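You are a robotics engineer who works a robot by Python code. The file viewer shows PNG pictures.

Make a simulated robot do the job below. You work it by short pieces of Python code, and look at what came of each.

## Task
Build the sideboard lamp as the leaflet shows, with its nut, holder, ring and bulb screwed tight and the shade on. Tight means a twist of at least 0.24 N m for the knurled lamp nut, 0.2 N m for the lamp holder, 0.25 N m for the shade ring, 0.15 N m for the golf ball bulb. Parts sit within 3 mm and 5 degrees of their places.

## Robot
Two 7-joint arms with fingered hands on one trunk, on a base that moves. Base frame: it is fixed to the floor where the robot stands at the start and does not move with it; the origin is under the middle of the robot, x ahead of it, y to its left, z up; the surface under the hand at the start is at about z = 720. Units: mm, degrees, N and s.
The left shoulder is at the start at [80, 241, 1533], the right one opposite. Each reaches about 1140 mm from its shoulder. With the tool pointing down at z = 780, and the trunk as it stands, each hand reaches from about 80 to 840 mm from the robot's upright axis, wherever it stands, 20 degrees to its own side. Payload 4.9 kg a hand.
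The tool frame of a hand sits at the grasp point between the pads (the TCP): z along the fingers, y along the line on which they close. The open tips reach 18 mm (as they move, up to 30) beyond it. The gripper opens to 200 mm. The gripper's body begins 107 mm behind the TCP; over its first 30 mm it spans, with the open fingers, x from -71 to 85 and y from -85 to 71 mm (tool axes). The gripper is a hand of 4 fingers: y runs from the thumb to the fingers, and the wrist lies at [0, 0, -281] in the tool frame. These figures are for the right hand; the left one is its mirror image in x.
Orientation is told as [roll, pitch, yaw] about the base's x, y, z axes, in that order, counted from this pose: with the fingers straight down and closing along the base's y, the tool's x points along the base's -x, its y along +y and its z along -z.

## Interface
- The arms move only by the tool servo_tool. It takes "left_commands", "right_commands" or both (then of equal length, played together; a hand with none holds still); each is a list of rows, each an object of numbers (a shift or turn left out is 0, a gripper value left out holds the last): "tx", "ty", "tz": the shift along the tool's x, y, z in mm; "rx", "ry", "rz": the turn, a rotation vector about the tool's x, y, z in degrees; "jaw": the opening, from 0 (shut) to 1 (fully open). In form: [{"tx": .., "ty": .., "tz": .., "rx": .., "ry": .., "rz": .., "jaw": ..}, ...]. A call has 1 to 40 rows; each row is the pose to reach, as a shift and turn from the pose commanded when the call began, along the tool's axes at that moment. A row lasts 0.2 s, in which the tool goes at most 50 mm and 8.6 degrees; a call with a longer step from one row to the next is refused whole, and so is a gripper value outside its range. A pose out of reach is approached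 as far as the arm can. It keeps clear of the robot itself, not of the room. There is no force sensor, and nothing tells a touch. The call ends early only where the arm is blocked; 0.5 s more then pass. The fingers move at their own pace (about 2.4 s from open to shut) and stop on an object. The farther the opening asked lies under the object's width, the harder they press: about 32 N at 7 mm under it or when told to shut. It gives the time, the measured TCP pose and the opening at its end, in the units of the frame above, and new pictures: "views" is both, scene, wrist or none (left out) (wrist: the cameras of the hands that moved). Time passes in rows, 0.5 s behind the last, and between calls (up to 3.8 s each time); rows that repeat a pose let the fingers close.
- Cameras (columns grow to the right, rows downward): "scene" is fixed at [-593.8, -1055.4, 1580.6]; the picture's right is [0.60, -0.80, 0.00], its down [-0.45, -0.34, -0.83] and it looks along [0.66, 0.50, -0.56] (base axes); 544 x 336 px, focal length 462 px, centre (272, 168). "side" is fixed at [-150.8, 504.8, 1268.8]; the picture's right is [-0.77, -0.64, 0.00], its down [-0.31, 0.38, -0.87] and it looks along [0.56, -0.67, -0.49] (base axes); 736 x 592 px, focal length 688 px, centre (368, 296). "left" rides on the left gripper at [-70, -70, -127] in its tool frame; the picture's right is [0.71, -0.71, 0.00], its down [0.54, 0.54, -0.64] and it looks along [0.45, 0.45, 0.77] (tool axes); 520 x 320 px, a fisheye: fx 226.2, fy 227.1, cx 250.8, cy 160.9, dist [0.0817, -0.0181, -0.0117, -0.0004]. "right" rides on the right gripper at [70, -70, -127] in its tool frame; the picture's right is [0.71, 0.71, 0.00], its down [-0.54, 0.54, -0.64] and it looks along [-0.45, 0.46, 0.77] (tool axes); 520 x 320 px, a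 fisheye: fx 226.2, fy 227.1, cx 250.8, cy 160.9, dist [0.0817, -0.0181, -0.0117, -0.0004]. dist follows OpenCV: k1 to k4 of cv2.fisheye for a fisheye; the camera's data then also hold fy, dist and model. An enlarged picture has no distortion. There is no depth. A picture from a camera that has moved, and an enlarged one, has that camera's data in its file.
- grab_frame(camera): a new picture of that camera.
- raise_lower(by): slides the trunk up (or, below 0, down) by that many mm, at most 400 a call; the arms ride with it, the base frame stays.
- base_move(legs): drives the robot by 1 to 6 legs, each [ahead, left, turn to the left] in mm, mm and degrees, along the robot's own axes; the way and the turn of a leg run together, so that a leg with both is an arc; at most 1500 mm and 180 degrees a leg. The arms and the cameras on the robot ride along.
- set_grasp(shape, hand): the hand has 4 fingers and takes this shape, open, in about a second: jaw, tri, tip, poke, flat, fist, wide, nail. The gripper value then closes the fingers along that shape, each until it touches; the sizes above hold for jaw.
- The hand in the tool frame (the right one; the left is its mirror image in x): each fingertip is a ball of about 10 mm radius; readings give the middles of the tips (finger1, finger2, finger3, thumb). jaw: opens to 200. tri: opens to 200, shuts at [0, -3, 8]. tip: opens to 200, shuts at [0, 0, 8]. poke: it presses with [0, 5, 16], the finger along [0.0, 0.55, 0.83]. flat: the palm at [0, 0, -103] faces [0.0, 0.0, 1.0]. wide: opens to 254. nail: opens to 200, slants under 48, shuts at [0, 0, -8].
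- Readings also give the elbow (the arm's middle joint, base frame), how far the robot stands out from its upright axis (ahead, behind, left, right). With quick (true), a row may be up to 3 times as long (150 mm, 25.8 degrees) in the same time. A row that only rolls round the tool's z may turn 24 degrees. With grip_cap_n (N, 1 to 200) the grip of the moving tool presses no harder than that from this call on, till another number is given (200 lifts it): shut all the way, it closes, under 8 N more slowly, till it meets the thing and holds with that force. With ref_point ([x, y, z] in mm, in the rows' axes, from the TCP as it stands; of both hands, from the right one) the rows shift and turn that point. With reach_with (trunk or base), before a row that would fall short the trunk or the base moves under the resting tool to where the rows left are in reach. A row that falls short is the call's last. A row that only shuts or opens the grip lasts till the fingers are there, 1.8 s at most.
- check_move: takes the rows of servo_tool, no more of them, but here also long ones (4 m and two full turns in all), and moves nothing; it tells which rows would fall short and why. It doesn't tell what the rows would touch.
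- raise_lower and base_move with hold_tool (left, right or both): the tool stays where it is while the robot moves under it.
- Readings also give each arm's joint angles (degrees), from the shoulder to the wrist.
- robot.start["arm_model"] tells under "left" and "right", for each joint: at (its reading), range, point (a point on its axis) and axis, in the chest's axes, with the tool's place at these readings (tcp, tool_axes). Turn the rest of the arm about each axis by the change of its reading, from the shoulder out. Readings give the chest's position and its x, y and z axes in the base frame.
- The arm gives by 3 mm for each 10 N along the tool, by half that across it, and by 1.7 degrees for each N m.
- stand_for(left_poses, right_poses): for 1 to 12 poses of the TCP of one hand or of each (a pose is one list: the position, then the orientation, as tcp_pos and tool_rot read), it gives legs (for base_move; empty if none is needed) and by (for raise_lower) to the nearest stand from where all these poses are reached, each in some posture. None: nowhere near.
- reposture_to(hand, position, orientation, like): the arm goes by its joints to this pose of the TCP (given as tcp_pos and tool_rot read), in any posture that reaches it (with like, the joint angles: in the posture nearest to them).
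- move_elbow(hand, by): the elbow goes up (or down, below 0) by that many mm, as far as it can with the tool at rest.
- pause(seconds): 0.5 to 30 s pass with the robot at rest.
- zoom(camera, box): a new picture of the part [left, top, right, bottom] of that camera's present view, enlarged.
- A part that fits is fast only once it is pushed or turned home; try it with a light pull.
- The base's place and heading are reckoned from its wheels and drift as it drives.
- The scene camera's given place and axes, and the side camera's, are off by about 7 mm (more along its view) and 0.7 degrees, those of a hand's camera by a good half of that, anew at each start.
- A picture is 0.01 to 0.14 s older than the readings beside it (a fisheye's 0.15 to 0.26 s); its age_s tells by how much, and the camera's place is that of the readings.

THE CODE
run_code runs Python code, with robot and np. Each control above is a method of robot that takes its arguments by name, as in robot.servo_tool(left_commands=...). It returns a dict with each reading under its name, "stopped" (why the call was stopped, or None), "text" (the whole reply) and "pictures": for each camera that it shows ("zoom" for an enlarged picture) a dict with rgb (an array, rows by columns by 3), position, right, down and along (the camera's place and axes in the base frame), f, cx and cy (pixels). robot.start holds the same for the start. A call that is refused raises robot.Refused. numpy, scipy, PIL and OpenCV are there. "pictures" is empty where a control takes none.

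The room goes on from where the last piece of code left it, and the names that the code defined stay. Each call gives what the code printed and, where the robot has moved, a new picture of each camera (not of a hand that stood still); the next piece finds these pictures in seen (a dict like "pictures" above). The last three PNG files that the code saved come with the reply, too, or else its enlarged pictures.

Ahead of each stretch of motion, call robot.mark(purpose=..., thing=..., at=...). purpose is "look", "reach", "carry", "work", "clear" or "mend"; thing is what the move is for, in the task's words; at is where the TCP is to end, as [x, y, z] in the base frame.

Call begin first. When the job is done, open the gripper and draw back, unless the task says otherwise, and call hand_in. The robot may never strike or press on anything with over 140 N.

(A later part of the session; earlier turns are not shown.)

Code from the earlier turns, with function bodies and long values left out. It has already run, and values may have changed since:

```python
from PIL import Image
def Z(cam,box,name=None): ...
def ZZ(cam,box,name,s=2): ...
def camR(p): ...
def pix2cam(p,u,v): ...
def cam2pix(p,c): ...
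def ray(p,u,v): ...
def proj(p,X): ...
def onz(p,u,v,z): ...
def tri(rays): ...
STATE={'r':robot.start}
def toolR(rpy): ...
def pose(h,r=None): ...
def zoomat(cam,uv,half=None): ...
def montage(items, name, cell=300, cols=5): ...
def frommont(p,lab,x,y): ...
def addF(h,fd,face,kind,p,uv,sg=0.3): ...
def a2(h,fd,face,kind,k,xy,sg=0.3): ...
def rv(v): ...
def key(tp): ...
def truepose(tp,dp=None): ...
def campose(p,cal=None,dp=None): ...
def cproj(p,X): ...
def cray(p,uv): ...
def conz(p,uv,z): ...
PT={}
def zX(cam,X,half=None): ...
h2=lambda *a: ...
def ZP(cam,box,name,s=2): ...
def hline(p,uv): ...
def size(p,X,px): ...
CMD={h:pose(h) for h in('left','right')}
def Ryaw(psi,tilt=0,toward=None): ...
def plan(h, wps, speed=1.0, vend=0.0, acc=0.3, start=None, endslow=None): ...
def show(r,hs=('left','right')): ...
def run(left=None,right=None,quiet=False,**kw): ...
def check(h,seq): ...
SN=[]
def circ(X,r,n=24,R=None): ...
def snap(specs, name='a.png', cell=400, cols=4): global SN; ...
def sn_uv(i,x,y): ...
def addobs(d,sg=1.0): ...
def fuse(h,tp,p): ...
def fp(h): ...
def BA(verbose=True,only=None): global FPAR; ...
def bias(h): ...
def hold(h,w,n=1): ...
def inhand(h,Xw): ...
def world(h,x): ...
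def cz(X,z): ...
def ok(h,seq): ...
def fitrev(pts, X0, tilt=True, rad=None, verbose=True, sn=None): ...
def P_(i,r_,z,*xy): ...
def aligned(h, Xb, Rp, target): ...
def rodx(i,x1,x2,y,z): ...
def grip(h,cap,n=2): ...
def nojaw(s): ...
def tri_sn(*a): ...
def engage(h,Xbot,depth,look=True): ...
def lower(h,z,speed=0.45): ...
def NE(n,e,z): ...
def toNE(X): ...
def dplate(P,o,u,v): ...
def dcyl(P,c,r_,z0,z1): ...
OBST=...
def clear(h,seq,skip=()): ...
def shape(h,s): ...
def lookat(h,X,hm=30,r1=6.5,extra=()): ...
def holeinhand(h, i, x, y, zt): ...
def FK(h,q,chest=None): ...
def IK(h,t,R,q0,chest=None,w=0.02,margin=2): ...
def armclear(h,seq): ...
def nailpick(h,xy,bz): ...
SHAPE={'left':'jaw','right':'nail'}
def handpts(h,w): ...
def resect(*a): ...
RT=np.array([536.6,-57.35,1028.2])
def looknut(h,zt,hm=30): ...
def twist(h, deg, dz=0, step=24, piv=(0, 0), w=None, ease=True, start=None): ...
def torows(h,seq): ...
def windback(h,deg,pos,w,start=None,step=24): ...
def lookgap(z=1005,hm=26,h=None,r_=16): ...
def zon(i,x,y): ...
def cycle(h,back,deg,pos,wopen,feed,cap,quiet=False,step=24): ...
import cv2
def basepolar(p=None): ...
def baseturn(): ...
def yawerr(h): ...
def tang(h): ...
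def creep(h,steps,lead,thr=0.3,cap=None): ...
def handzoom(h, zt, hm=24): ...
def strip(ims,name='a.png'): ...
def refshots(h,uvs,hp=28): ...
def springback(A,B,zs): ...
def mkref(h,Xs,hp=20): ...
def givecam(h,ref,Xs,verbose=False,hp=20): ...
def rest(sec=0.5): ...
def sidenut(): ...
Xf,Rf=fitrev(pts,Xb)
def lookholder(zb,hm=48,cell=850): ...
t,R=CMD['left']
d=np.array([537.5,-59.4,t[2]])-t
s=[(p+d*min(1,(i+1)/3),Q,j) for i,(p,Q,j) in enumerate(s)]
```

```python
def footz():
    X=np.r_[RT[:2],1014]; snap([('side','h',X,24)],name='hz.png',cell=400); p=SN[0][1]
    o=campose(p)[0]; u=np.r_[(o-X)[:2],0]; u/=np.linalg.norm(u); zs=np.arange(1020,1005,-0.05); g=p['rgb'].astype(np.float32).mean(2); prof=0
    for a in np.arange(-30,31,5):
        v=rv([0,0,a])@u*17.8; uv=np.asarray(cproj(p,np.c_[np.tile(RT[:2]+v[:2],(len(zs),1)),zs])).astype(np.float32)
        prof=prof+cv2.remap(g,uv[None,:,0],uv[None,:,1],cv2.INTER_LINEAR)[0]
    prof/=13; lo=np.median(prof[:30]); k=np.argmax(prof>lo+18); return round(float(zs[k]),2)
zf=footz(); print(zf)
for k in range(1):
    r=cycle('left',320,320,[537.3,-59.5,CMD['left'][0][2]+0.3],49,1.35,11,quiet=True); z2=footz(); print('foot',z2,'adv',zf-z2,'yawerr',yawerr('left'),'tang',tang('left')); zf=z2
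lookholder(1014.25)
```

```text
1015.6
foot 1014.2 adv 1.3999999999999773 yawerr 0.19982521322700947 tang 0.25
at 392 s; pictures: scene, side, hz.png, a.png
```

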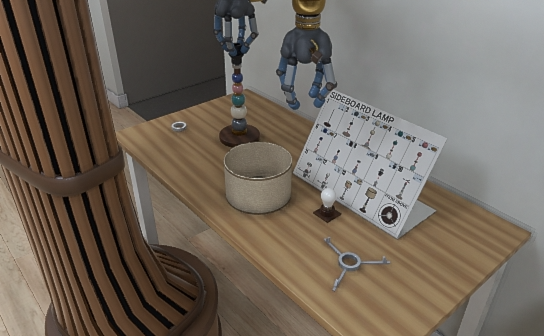

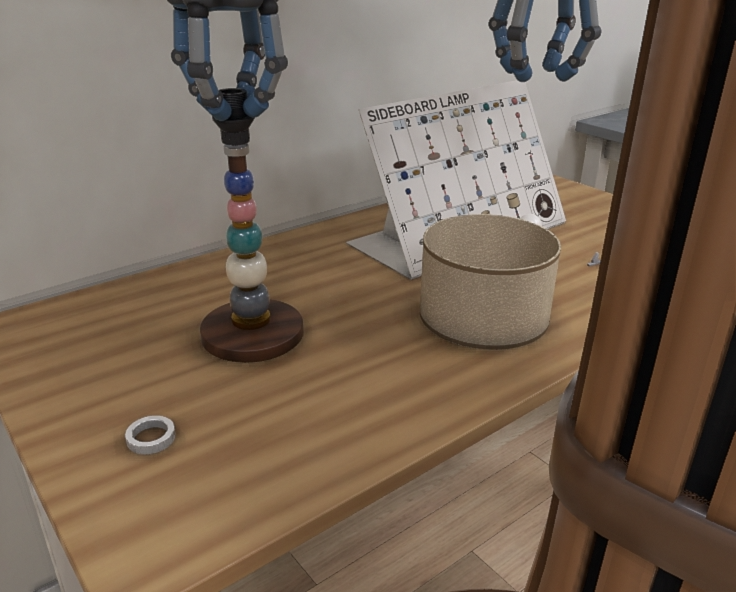

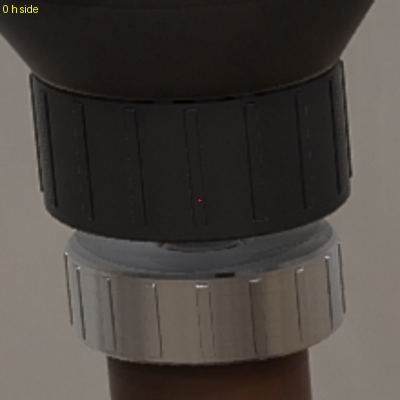

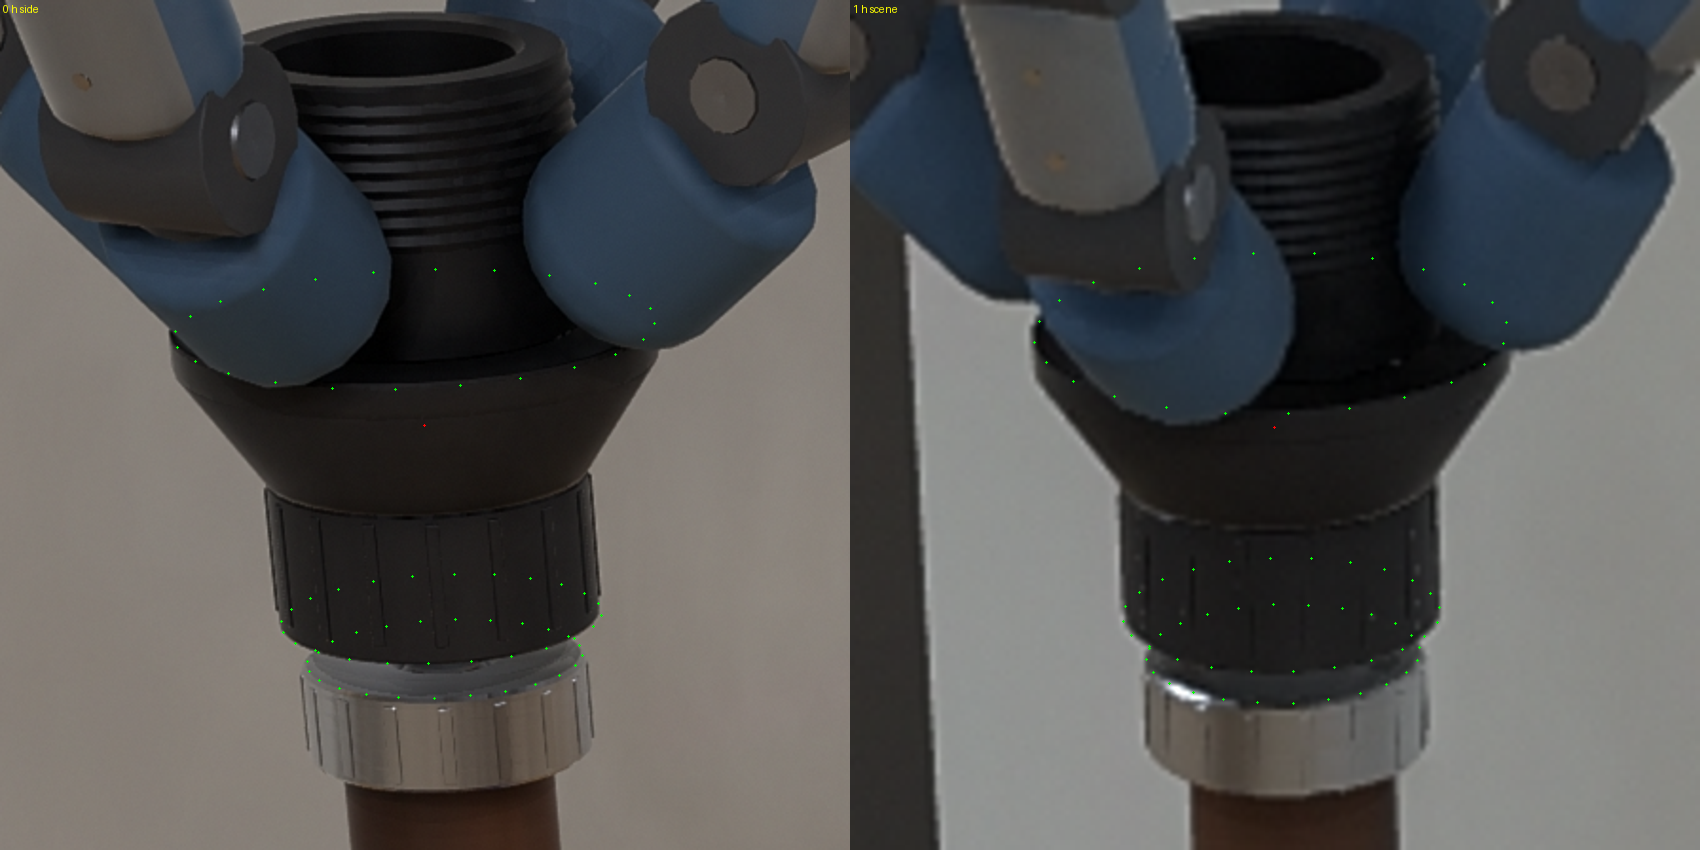

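```python
r=cycle('left',320,170,[537.3,-59.5,CMD['left'][0][2]],49,0.7,11,quiet=True); z2=footz(); print('foot',z2,'adv',zf-z2,'yawerr',yawerr('left'),'tang',tang('left'))
if zf-z2>0.62 and yawerr('left')<0.45:
    zf=z2; r=run(left=twist('left',150,dz=0.65),quiet=True); z2=footz(); print('foot',z2,'adv',zf-z2,'yawerr',yawerr('left'),'tang',tang('left'))
zf=z2; lookholder(zf)
```

```text
foot 1013.7 adv 0.5 yawerr 0.8999997715350708 tang -5.925
at 400 s; pictures: scene, left, side, hz.png, a.png
```

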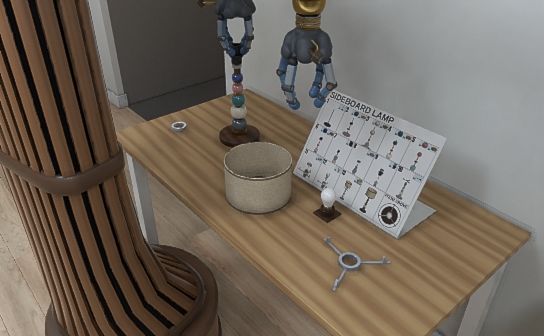

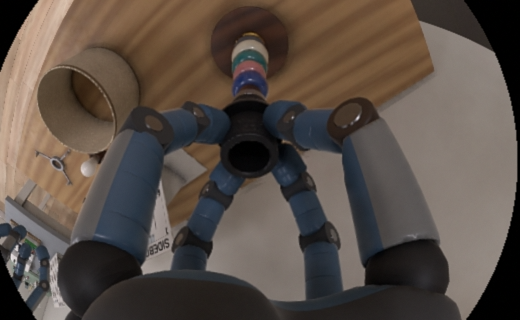

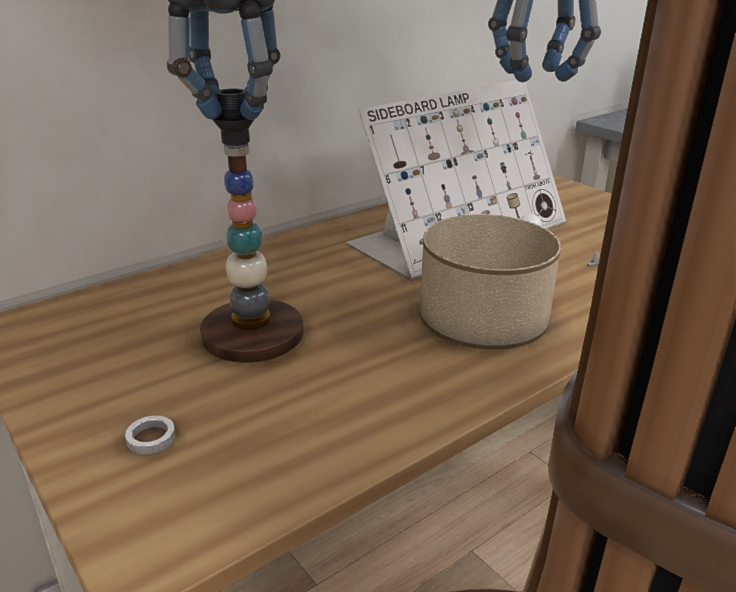

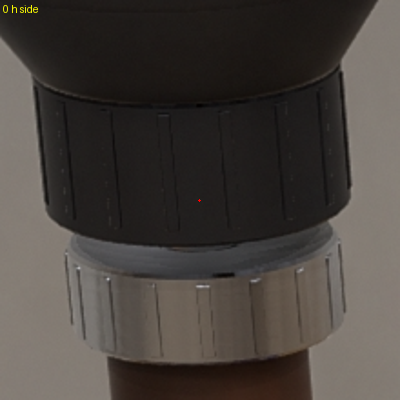

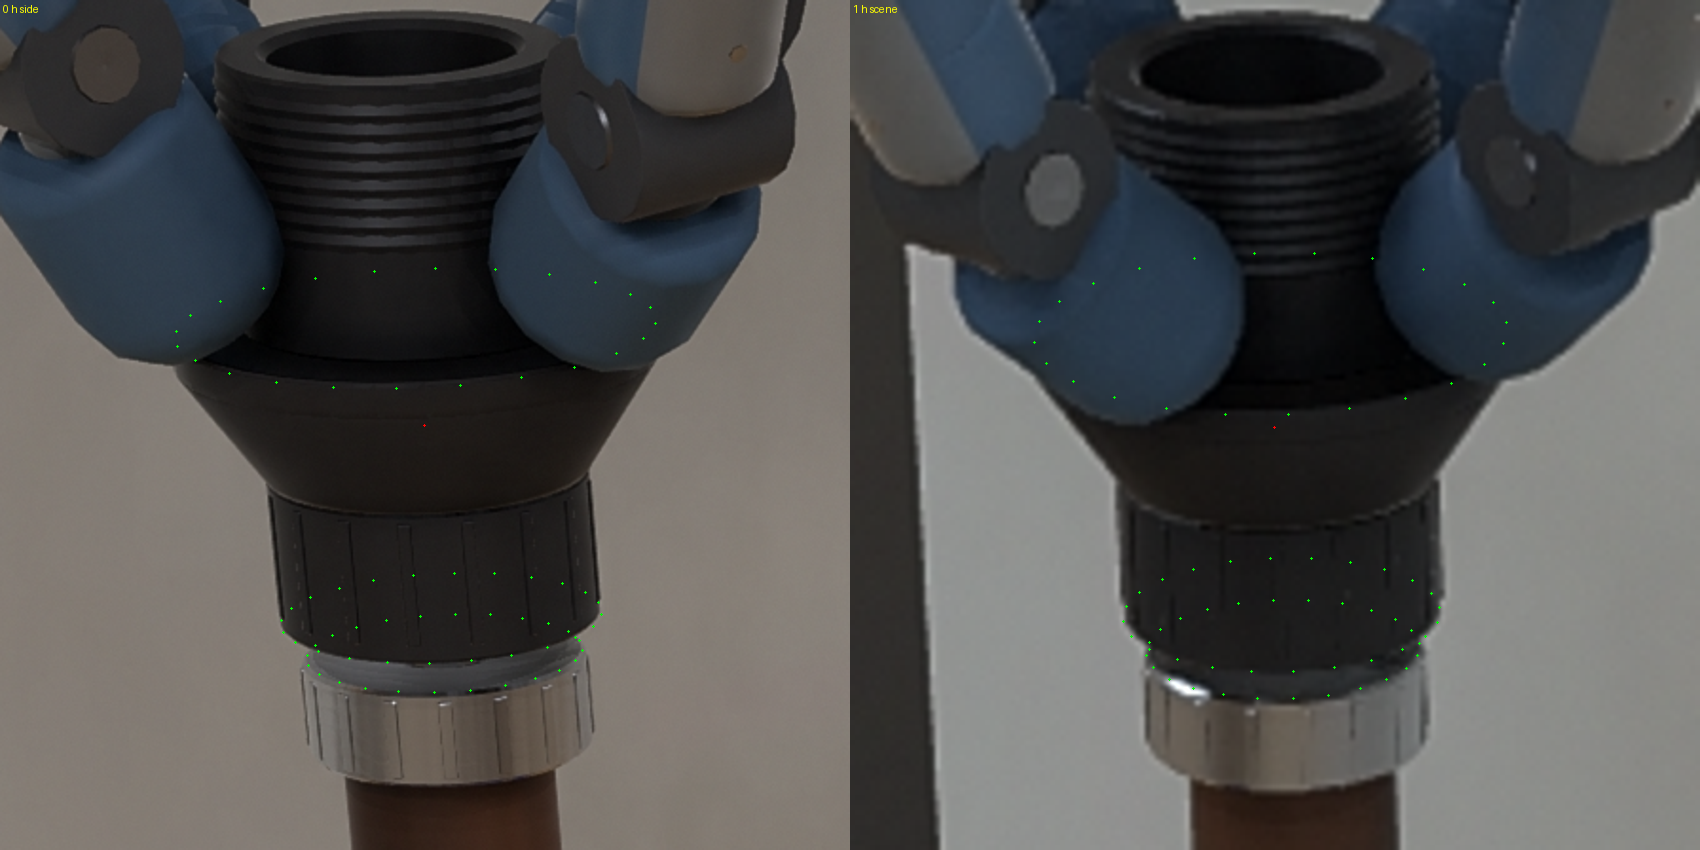

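```python
rest(); print(yawerr('left'),tang('left'))
UV=[(252,18),(55,165),(428,72),(75,55),(90,140)]; ZS=[746,728,720,780,845]
A=refshots('left',UV,16)
robot.mark(purpose='clear',thing='lamp holder',at=[537,-58,1068])
r=run(left=hold('left',56,1),quiet=True); rest(); print(yawerr('left'))
B=refshots('left',UV,16); springback(A,B,ZS); print(footz(),baseturn())
strip([Image.fromarray(a['rgb']).resize((360,360)) for a in A],'b.png')
Xc=np.array([213,-705,728.])
snap([('scene','c',Xc,120),('scene','c',Xc,40),('scene','c',[108,-721,730],30),('scene','c',[249,-607,730],30),('scene','c',[278,-787,730],30),('side','c',[249,-607,730],40)],cell=600,cols=3)
```

```text
1.200086657219106 -5.725
0.19999994923042458
cc 0.98 [11.   7.8] [509.  -9. 746.]
cc 0.98 [49.1 26.2] [ 177. -708.  728.]
cc 0.98 [ 27.4 -29.6] [905. 190. 720.]
cc 0.91 [28.9 35. ] [ 227. -242.  780.]
cc 0.23 [40.5 26.9] [ 343. -369.  845.]
camera moved [-2.14  0.17  0.01 -0.02 -0.07 -0.97] yaw sd 0.01 -> 0.57 Nm
1013.75 (0.0, np.float64(0.99))
at 402 s; pictures: scene, left, side, base.png, b.png, a.png
```

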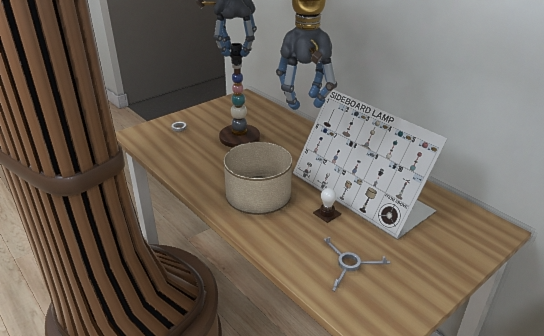

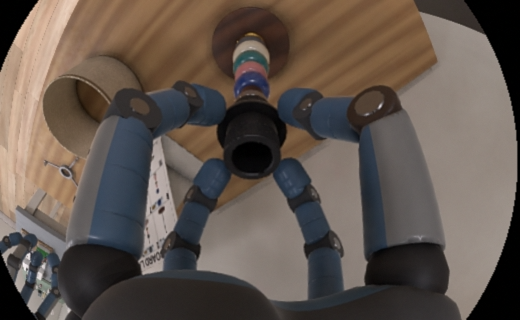

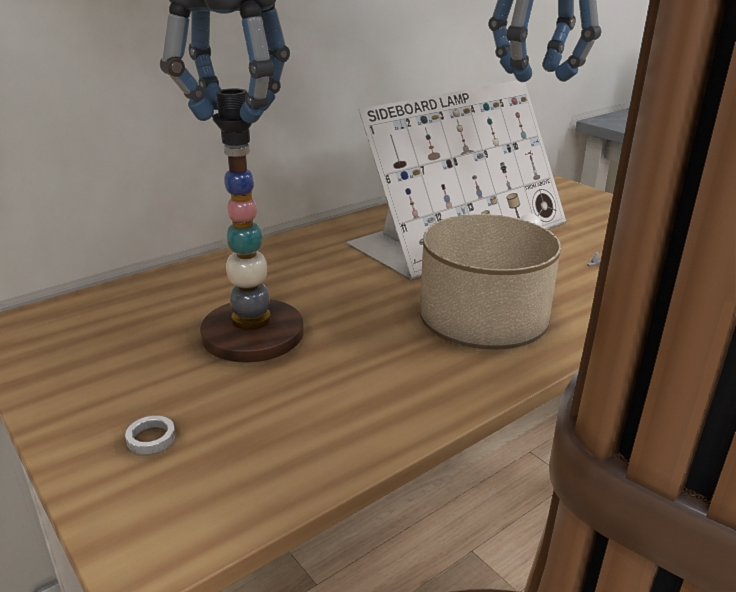

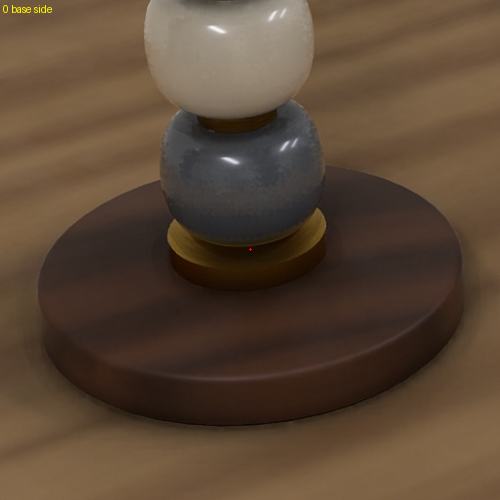

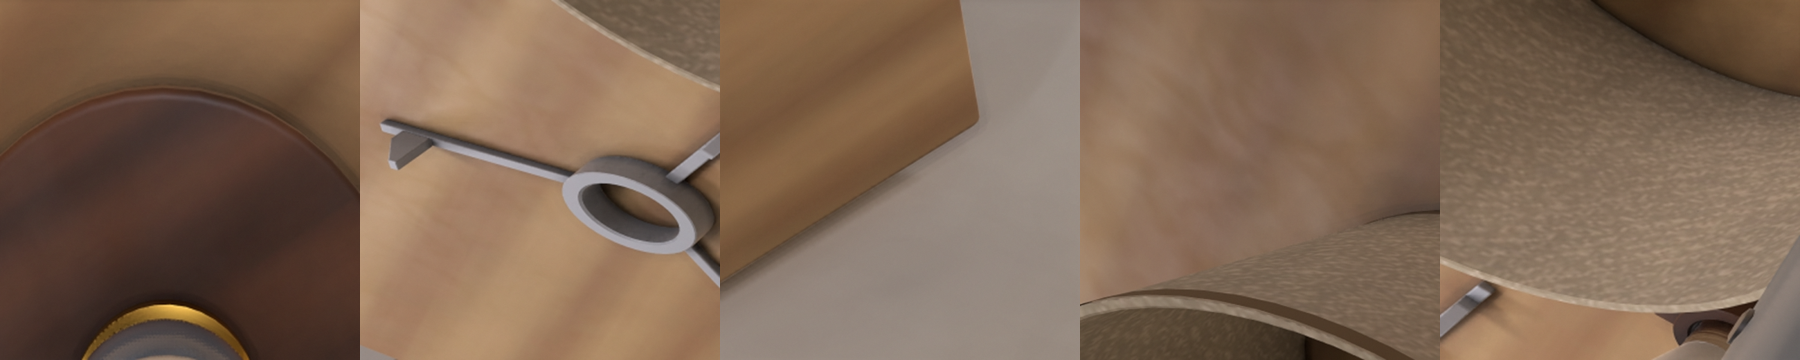

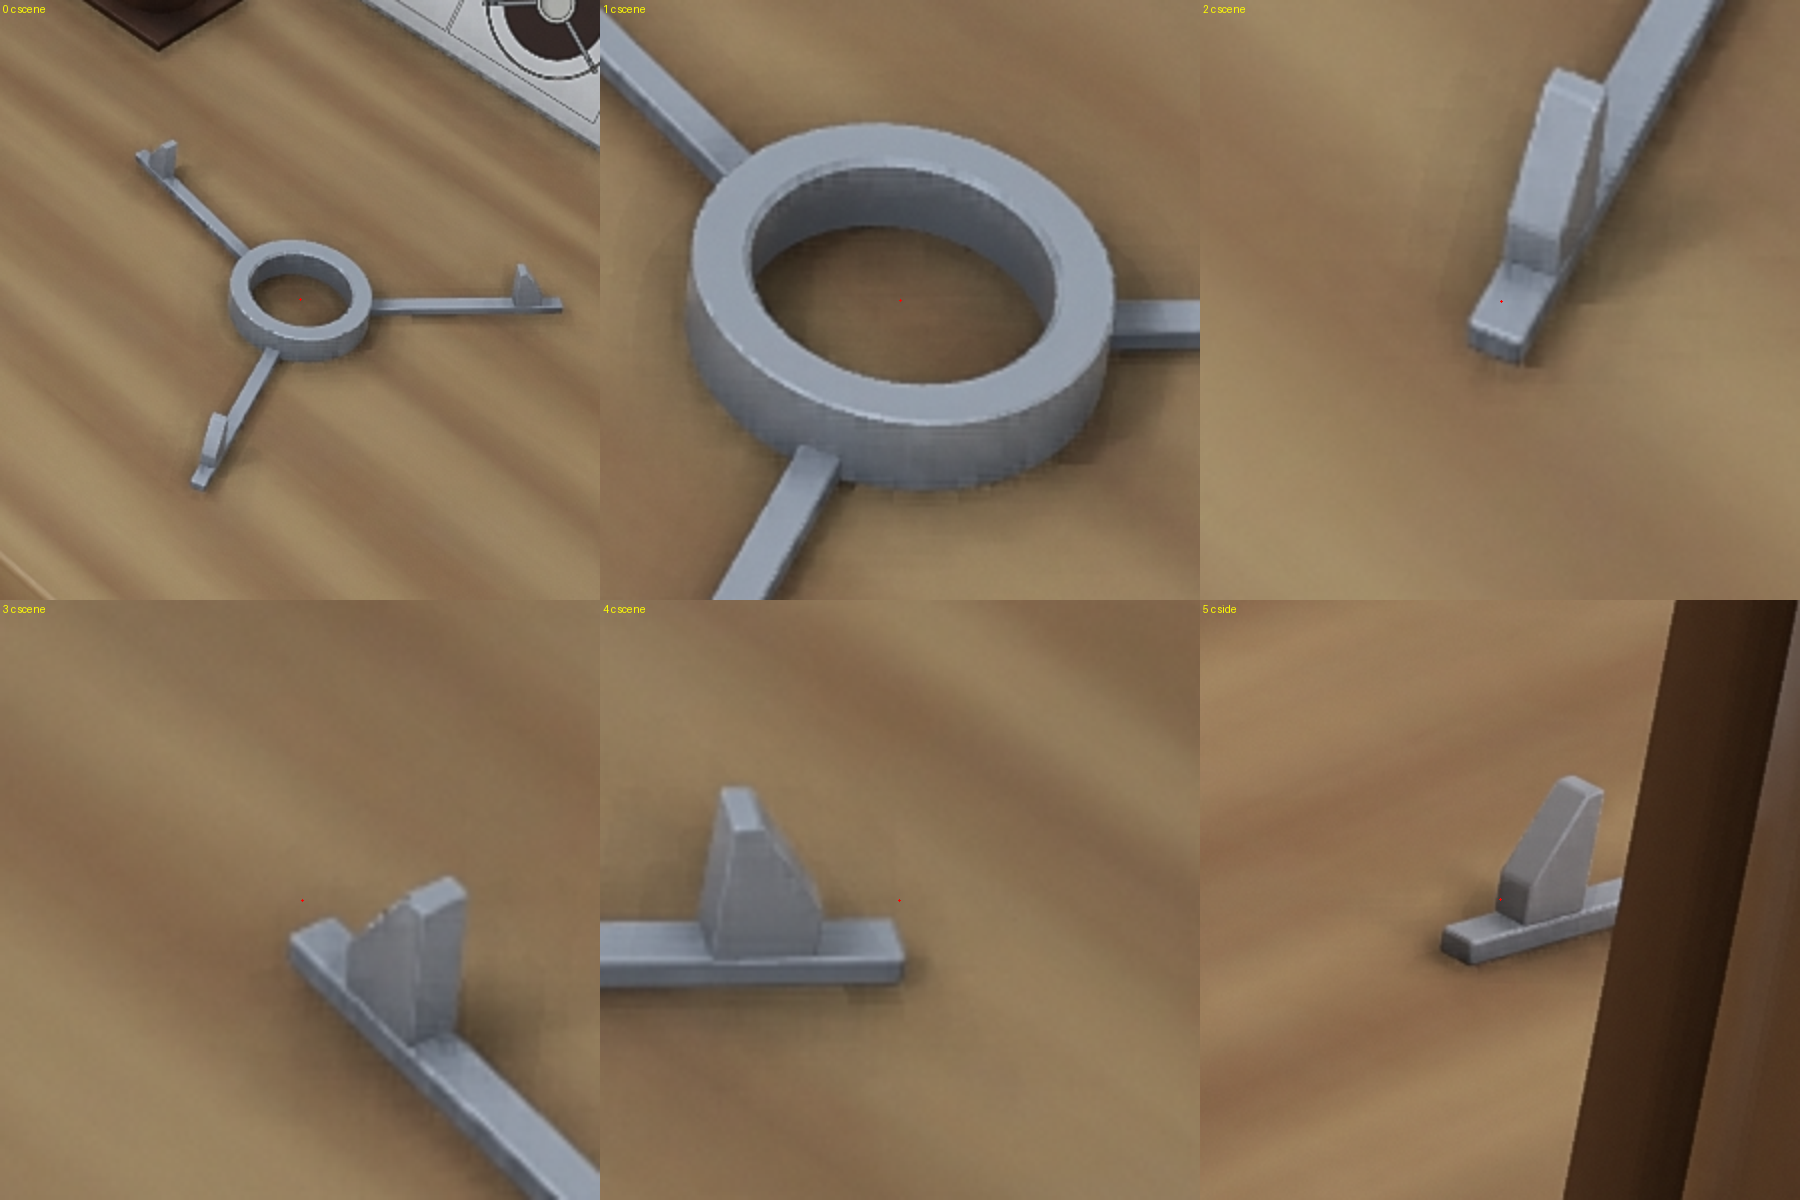

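```python
cz=lambda i,x,y,z:np.asarray(conz(SN[i][1],sn_uv(i,x,y),z))
Xc=cz(1,903,273,732); E=[cz(2,1497,332,724),cz(3,312,928,724),cz(4,897,940,724)]
print(Xc,E,np.mean(E,0)); print([(round(np.degrees(np.arctan2(*(e-Xc)[1::-1])),1),round(np.linalg.norm((e-Xc)[:2]),1)) for e in E])
print(tri_sn((3,312,928),(5,1462,931)))
print('lug tops',tri_sn((3,437,893),(5,1584,786)))
print('hub r',np.linalg.norm(cz(1,692,255,732)-Xc),np.linalg.norm(cz(1,1114,290,732)-Xc),'bore',np.linalg.norm(cz(1,752,262,731.5)-Xc))
Xr=PT['ring']; print(Xr)
snap([('side','r',Xr,45,[circ(Xr,28,36),circ(np.r_[Xr[:2],720],28,36)]),('scene','r',Xr,45,[circ(Xr,28,36),circ(np.r_[Xr[:2],720],28,36)]),('scene','c',Xc,45,[circ(Xc,27.5,36),circ(np.r_[Xc[:2],720],27.5,36)])],cell=600)
```

```text
[ 213.98 -704.4   732.  ] [array([ 109.26, -720.25,  724.  ]), array([ 252.08, -606.7 ,  724.  ]), array([ 278.84, -787.24,  724.  ])] [ 213.39 -704.73  724.  ]
[(np.float64(-171.4), np.float64(105.9)), (np.float64(68.7), np.float64(104.9)), (np.float64(-51.9), np.float64(105.2))]
tri [ 252.85 -606.49  723.84] [0.4, 0.4]
[ 252.85 -606.49  723.84]
tri [ 246.38 -623.08  741.67] [0.0, 0.0]
lug tops [ 246.38 -623.08  741.67]
hub r 27.876028462863395 27.76320449389529 bore 19.898118771147058
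[452.6  178.86 732.27]
at 402 s; pictures: a.png
```

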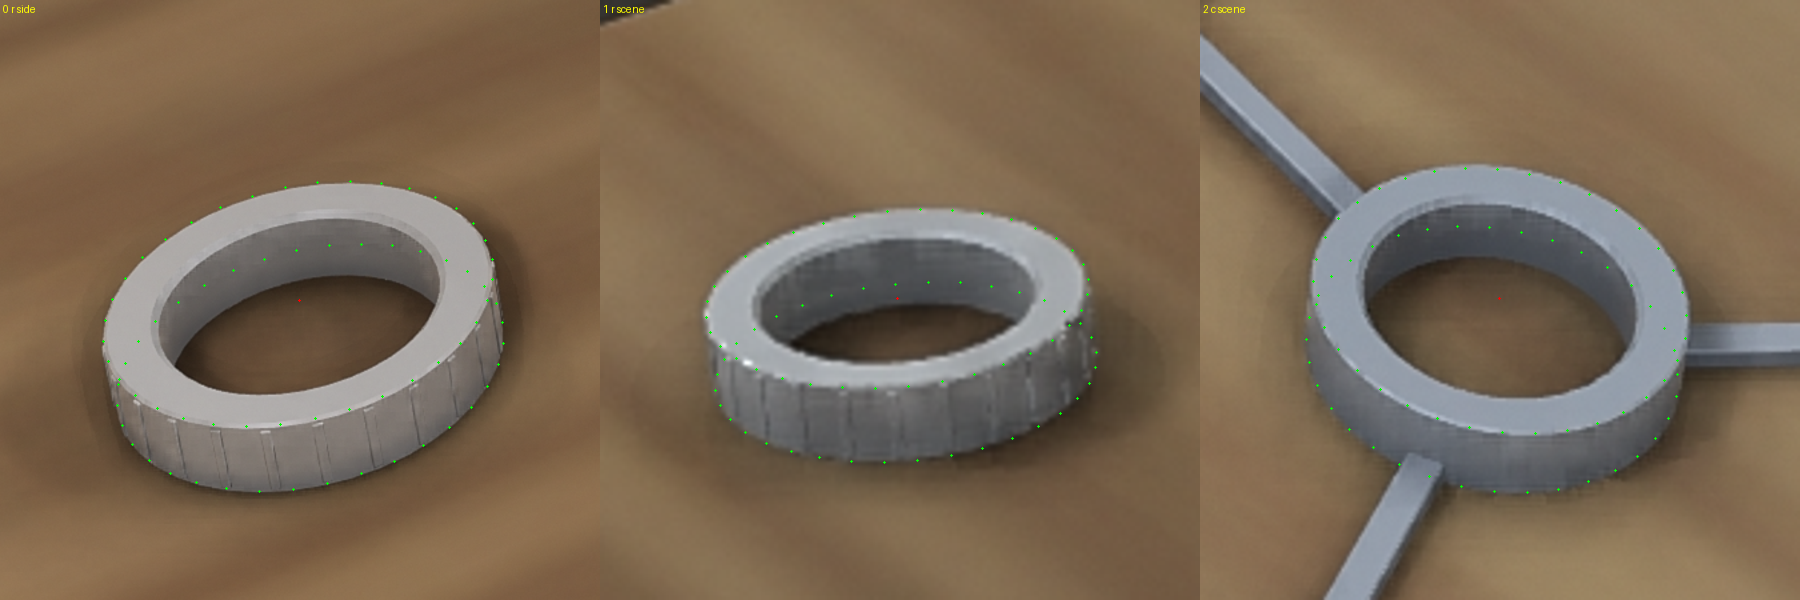

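```python
OBST['rod']=lambda P:dcyl(P,RT,19.5,1000,1077)
robot.mark(purpose='reach',thing='shade carrier',at=[214,-704.4,740])
r=shape('right','tip'); SHAPE['right']='tip'
sR=plan('right',[([230,-680,930],Ryaw(-40),72,110),([214.5,-706.4,800],Ryaw(-51.6),70,20),([214.5,-706.4,762],Ryaw(-51.6),70)],speed=0.9)
sL=plan('left',[([537.3,-59.5,1125],Ryaw(175),60,18),([460,150,1050],Ryaw(-150),68,110),([453.3,177,850],Ryaw(-112),70,20),([453.3,177,765],Ryaw(-110),70)],speed=0.9)
clear('right',sR); clear('left',sL,skip=('stack',)); print(len(sR),len(sL))
if ok('right',sR) and ok('left',sL):
    r=run(left=sL,right=sR); rest(); print(bias('left'),bias('right'))
    snap([('right','c',Xc,55,[circ(Xc,28,36)]),('scene','c',Xc+[0,0,10],70),('left','r',Xr,55,[circ(Xr,28,36)])],cell=600)
```

```text
right tcp [ 330.3 -468.9 1083.1] err [0.3 1.1 3.1] rot [0.0, -0.2, 0.0] rerr [ 0.  -0.2  0. ] w 191.0 
   tips [[136.3, 0.4, -6.0], [0.1, 107.8, 8.4], [-136.0, -0.3, -5.3], [0.2, -108.9, 9.5]] 
   q [100.7, 88.3, -128.4, 135.4, 59.0, -65.3, -47.8] elbow [29.2, -687.0, 1556.1]
t 403.4 chest [4.6, -3.3, 1594.4] stopped None
{}
{'rod': (5.8, 0, [0.0, -38.0, 8.0]), 'ring': (17.0, 17, [45.0, 0.0, 8.0])}
15 18
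left tcp [454.  177.3 764.2] err [ 0.7  0.3 -0.8] rot [0.2, -0.2, -110.1] rerr [-0.26 -0.12 -0.1 ] w 67.4 
   tips [[-44.4, -0.4, 8.8], [0.3, 44.5, 8.2], [44.4, -0.3, 9.2], [-0.4, -44.8, 9.2]] 
   q [54.9, 49.1, -132.1, 90.9, 40.4, -59.7, 46.2] elbow [288.7, 485.9, 1278.2]
right tcp [ 214.8 -704.   764.9] err [0.3 2.4 2.9] rot [-0.1, -0.1, -51.5] rerr [-0.14  0.02  0.1 ] w 71.2 
   tips [[145.4, 0.2, -13.0], [-0.3, 44.6, 8.4], [-146.1, 0.9, -13.3], [-0.4, -44.6, 8.5]] 
   q [104.3, 68.8, -145.9, 76.5, 71.4, -33.3, -44.6] elbow [1.8, -638.0, 1395.7]
t 407.4 chest [3.8, -1.7, 1590.3] stopped None
(array([-0.02,  0.4 ,  0.29]), array([-0.5 , -0.15, -0.14])) (array([0.6 , 2.08, 2.54]), array([-0.15,  0.03,  0.09]))
at 408 s; pictures: scene, right, left, side, a.png
```

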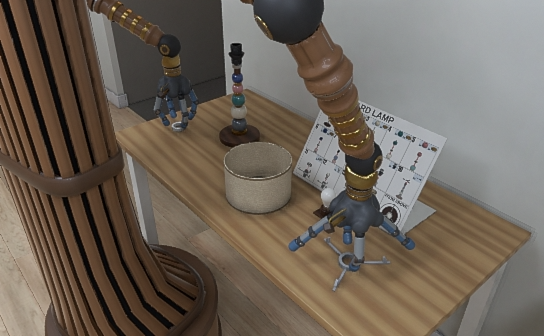

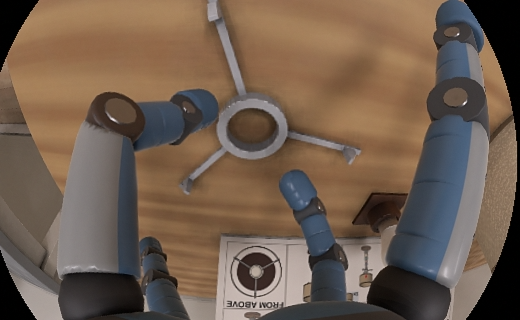

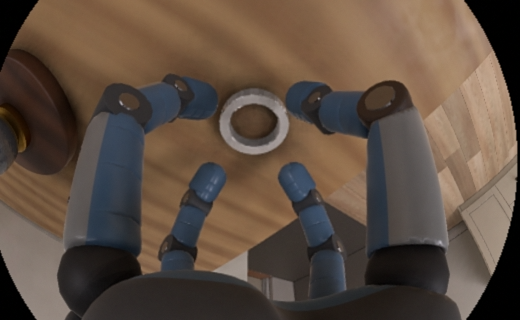

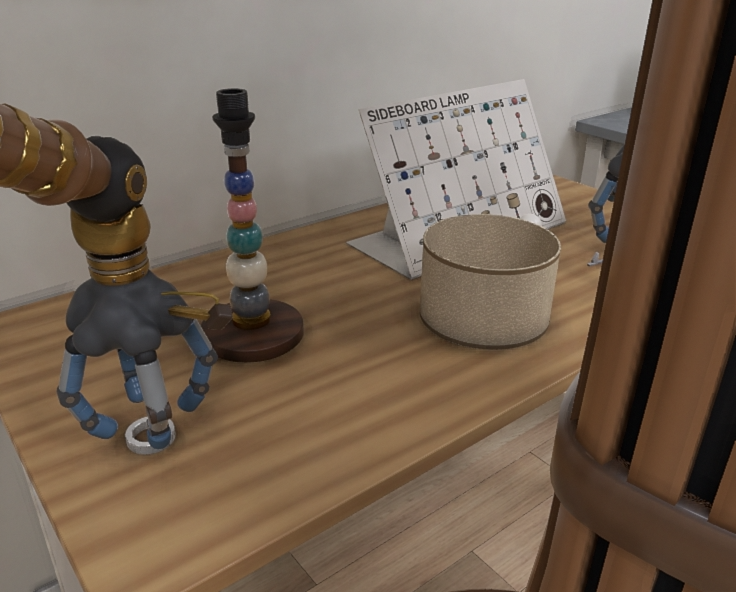

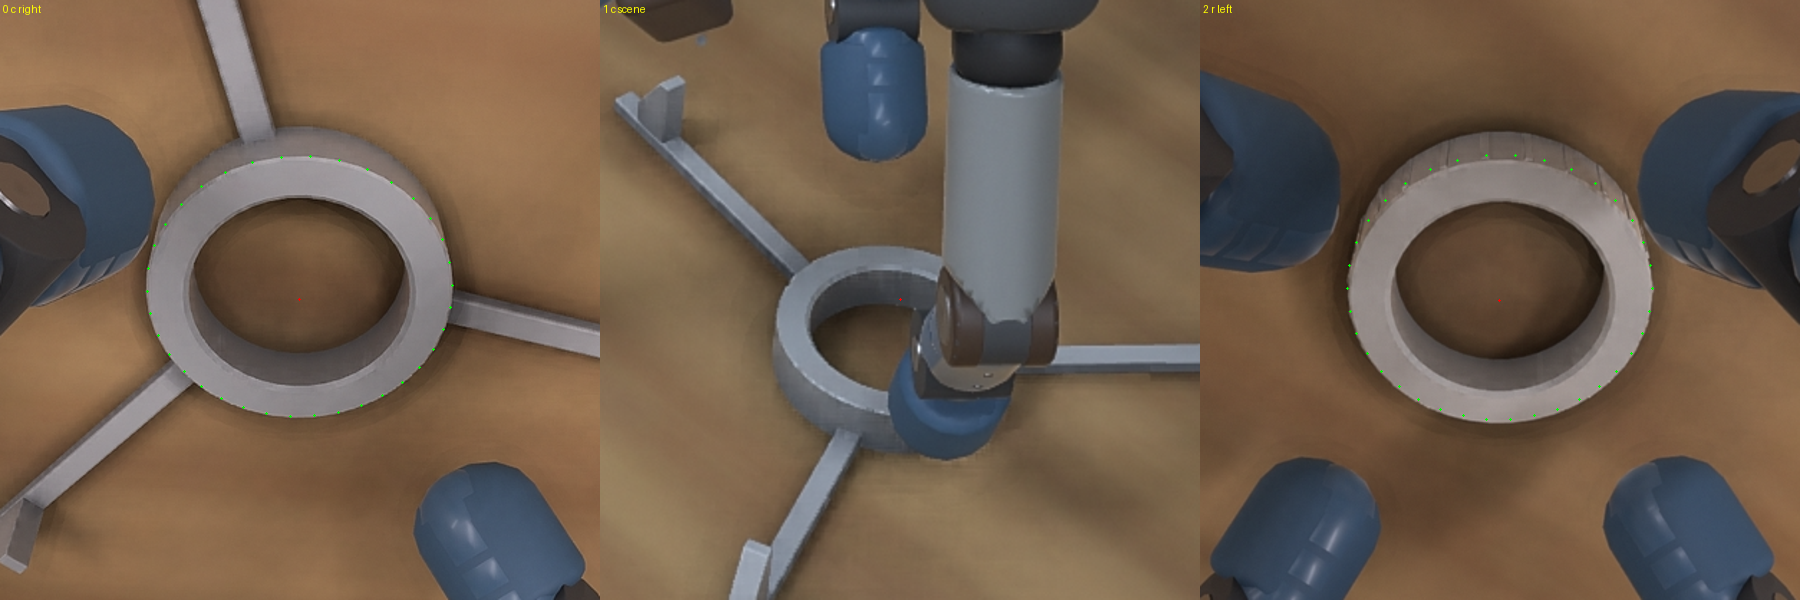

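```python
r=run(right=plan('right',[([213.4,-706.5,737.3],None,66)],speed=0.25,acc=0.12)); rest(); print(bias('right'))
tt,RR=fp('right'); print(tt)
snap([('right','c',Xc,50,[circ(Xc,28,36)]),('scene','c',Xc,50)],cell=700)
```

```text
right tcp [ 212.4 -704.2  740.2] err [-1.   2.3  2.9] rot [-0.1, -0.1, -51.5] rerr [-0.14  0.02  0.1 ] w 65.2 
   tips [[145.4, 0.2, -13.0], [0.0, 43.1, 7.0], [-143.0, 0.0, -11.6], [-0.4, -41.9, 7.5]] 
   q [103.3, 66.1, -146.4, 71.8, 73.2, -31.6, -47.4] elbow [9.2, -628.7, 1378.5]
t 409.4 chest [3.8, -1.6, 1590.8] stopped None
(array([-0.79,  1.99,  3.36]), array([-0.12,  0.01,  0.01]))
[ 212.61 -704.51  740.66]
at 410 s; pictures: scene, right, side, a.png
```

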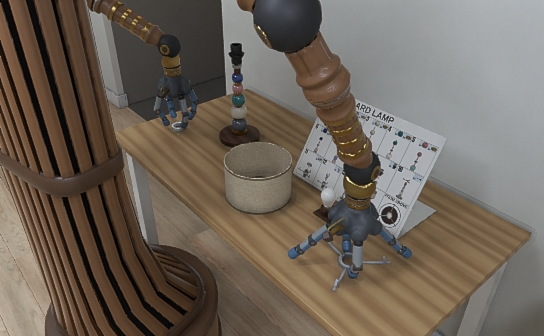

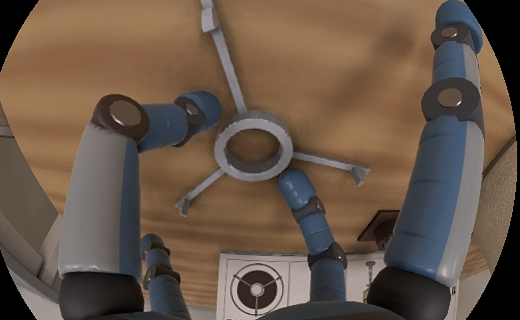

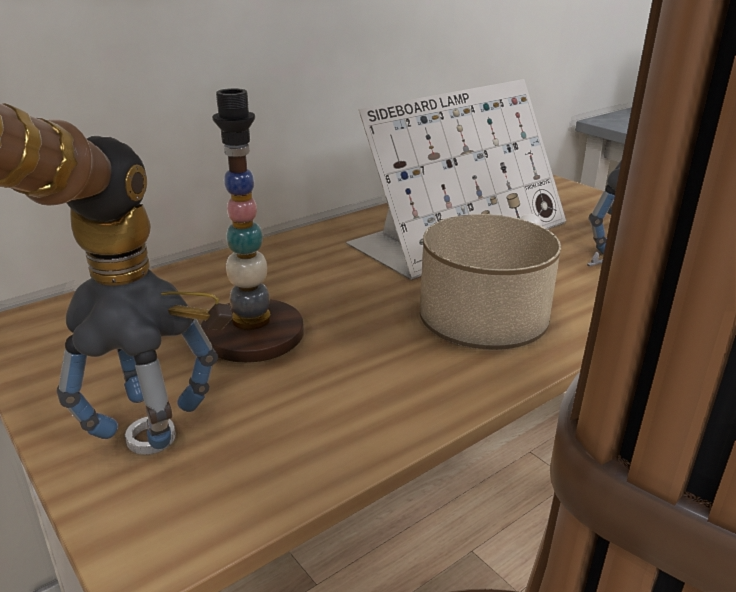

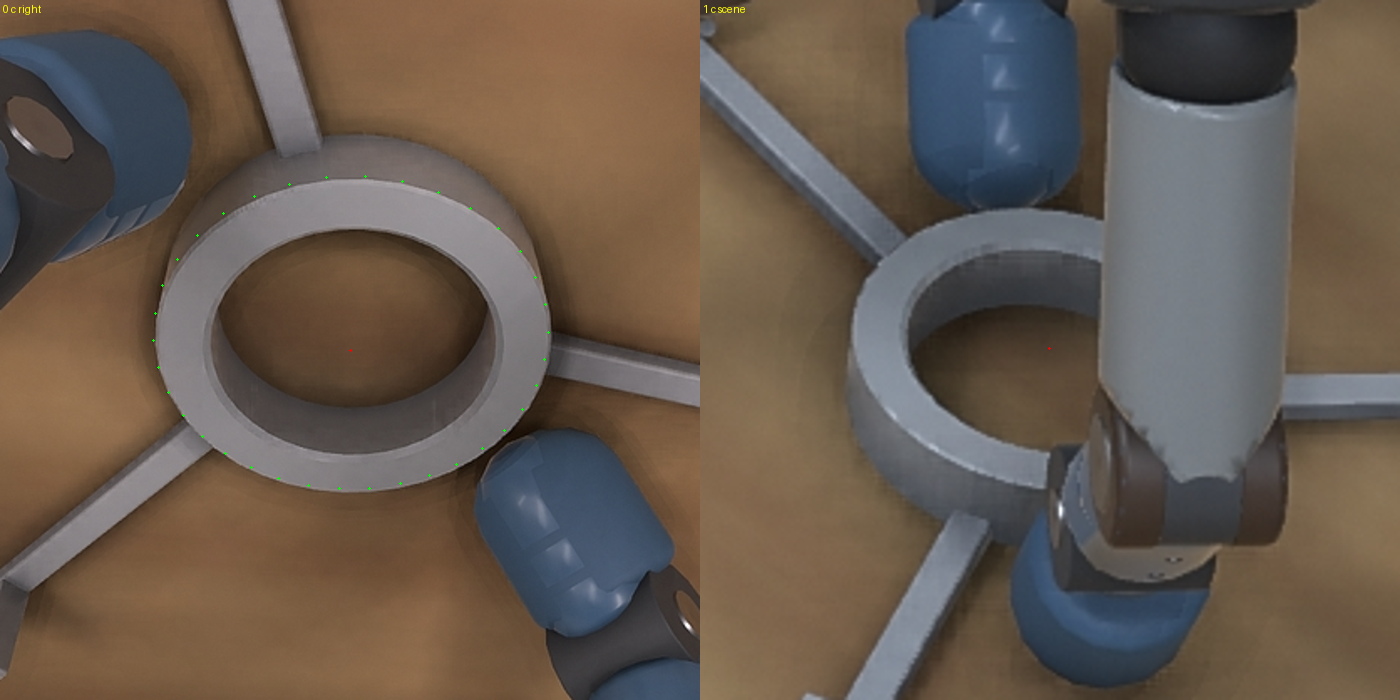

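```python
print(inhand('right',np.asarray(conz(SN[0][1],sn_uv(0,353,349),732))))
pts=P_(0,27.8,0,(156,345),(551,340),(353,179),(353,491),(215,230),(490,455))+P_(1,27.8,0,(852,335),(1020,209),(1020,484),(900,425))
Xf,_=fitrev(pts,Xc,tilt=False); ph=inhand('right',Xf); print(ph)
t,R=CMD['right']; t=t+R@np.r_[ph[0],ph[1]-0.5,0]*0.8-[0,0,1.0]; print(t)
r=run(right=[(t,R,None)]+[(t,R,0)]*6,grip_cap_n=6,quiet=True); print('shut',r['right_grip_width'],r['right_tcp_pos'],r['right_fingertips'])
robot.mark(purpose='carry',thing='shade carrier',at=[537,-58,1067])
r=run(right=[(t+[0,0,dz],R,None) for dz in (4,10,17,24)]); rest()
tt,RR=fp('right'); Xq=tt-[0,0,8]
snap([('right','c',Xq,50,[circ(Xq,28,36)]),('scene','c',Xq,50,[circ(Xq,28,36)]),('scene','c',Xq,125)],cell=600)
```

```text
[-0.35  1.24  8.65]
fit [ 214.19 -703.94  732.34    0.     -0.  ] res [-0.35 -0.12 -0.15 -0.12  0.32 -1.06  0.08  0.27 -0.29 -0.14]
[-0.52  1.6   8.32]
[ 214.35 -706.27  736.3 ]
shut 52.1 [214.8, -705.0, 739.5] [[120.8, -0.7, 3.6], [-1.1, 36.0, 8.8], [-120.0, 0.1, 4.1], [0.1, -34.2, 7.6]]
right tcp [ 213.9 -704.9  763.5] err [-0.45  1.37  3.2 ] rot [-0.1, -0.1, -51.5] rerr [-0.14  0.02  0.1 ] w 51.0 
   tips [[115.5, 0.2, 5.8], [-1.1, 36.0, 8.8], [-116.0, 0.2, 5.9], [0.1, -34.2, 7.6]] 
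   q [104.2, 68.7, -146.1, 76.2, 71.5, -32.9, -44.7] elbow [1.5, -638.5, 1396.3]
t 413.1 chest [3.6, -1.7, 1590.7] stopped None
at 414 s; pictures: scene, right, side, a.png
```

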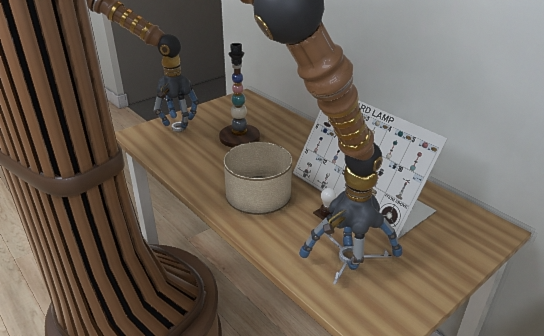

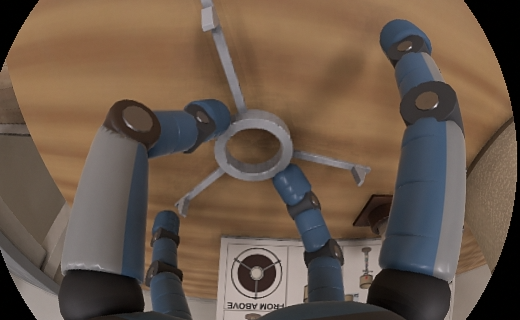

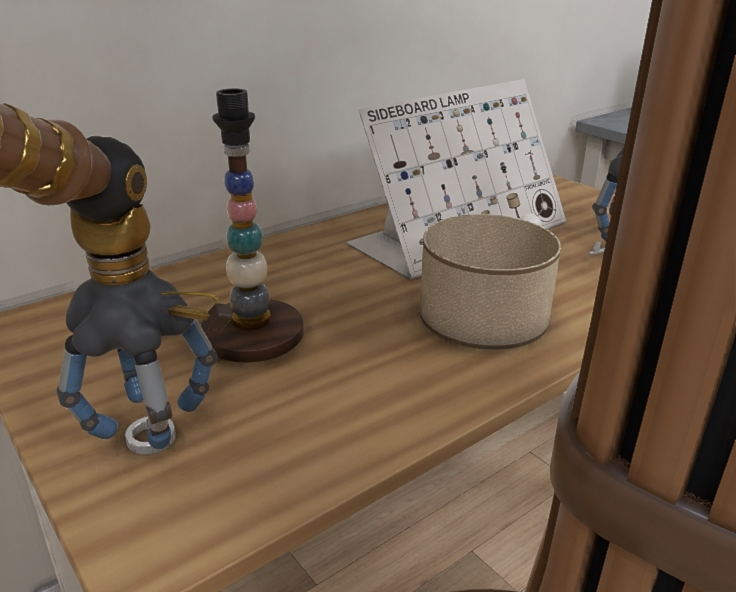

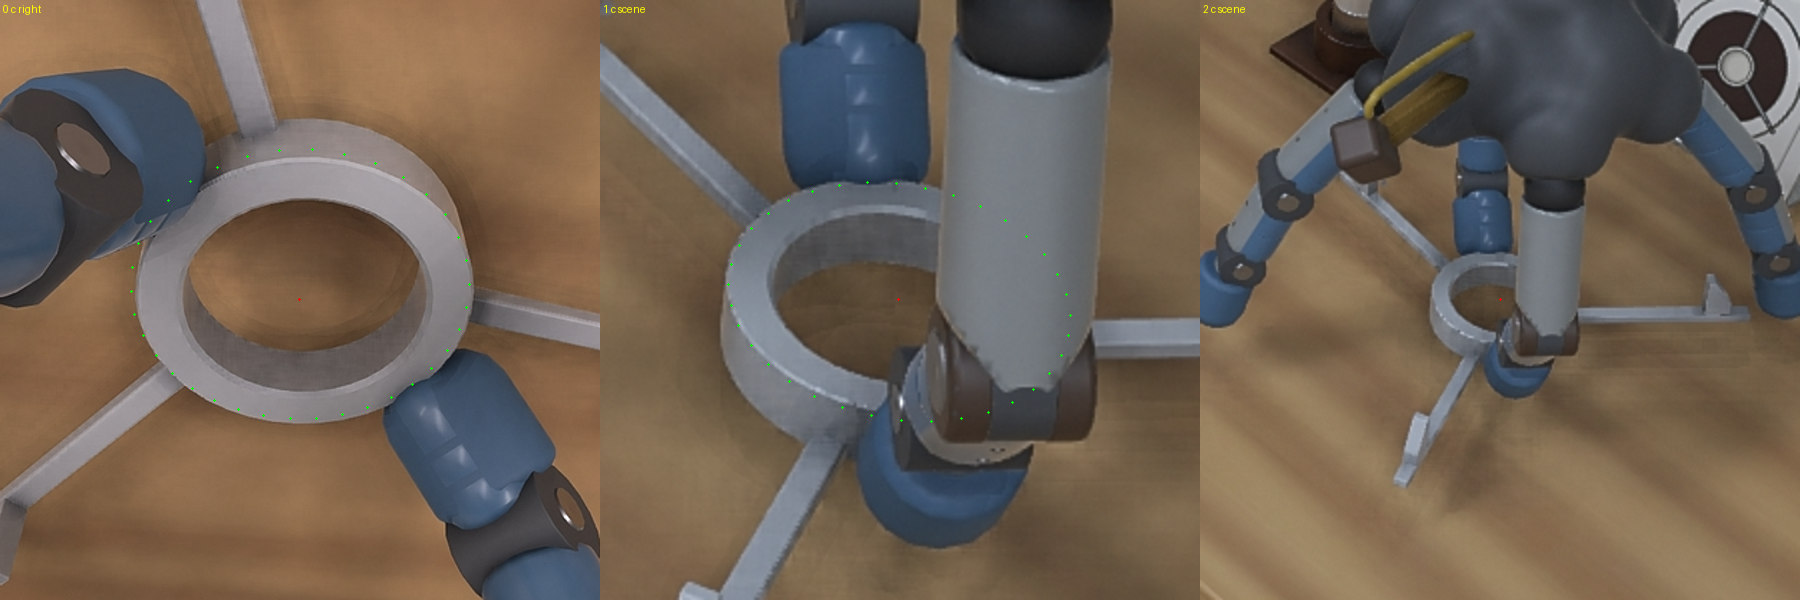

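```python
print(STATE['r']['right_fingertips'],STATE['r']['right_grip_width'])
Xa=np.r_[tt[:2]+105*np.array([np.cos(np.radians(-51.6)),np.sin(np.radians(-51.6))]),tt[2]-14]
HT=np.r_[RT[:2],1076.8]
snap([('scene','c',Xa,35),('side','h',HT-[0,0,10],35,[circ(HT,19.2,24)]),('scene','h',HT-[0,0,10],35,[circ(HT,19.2,24)])],cell=600)
```

```text
[[115.5, 0.2, 5.8], [-1.1, 36.0, 8.8], [-116.0, 0.2, 5.9], [0.1, -34.2, 7.6]] 51.3
at 414 s; pictures: a.png
```

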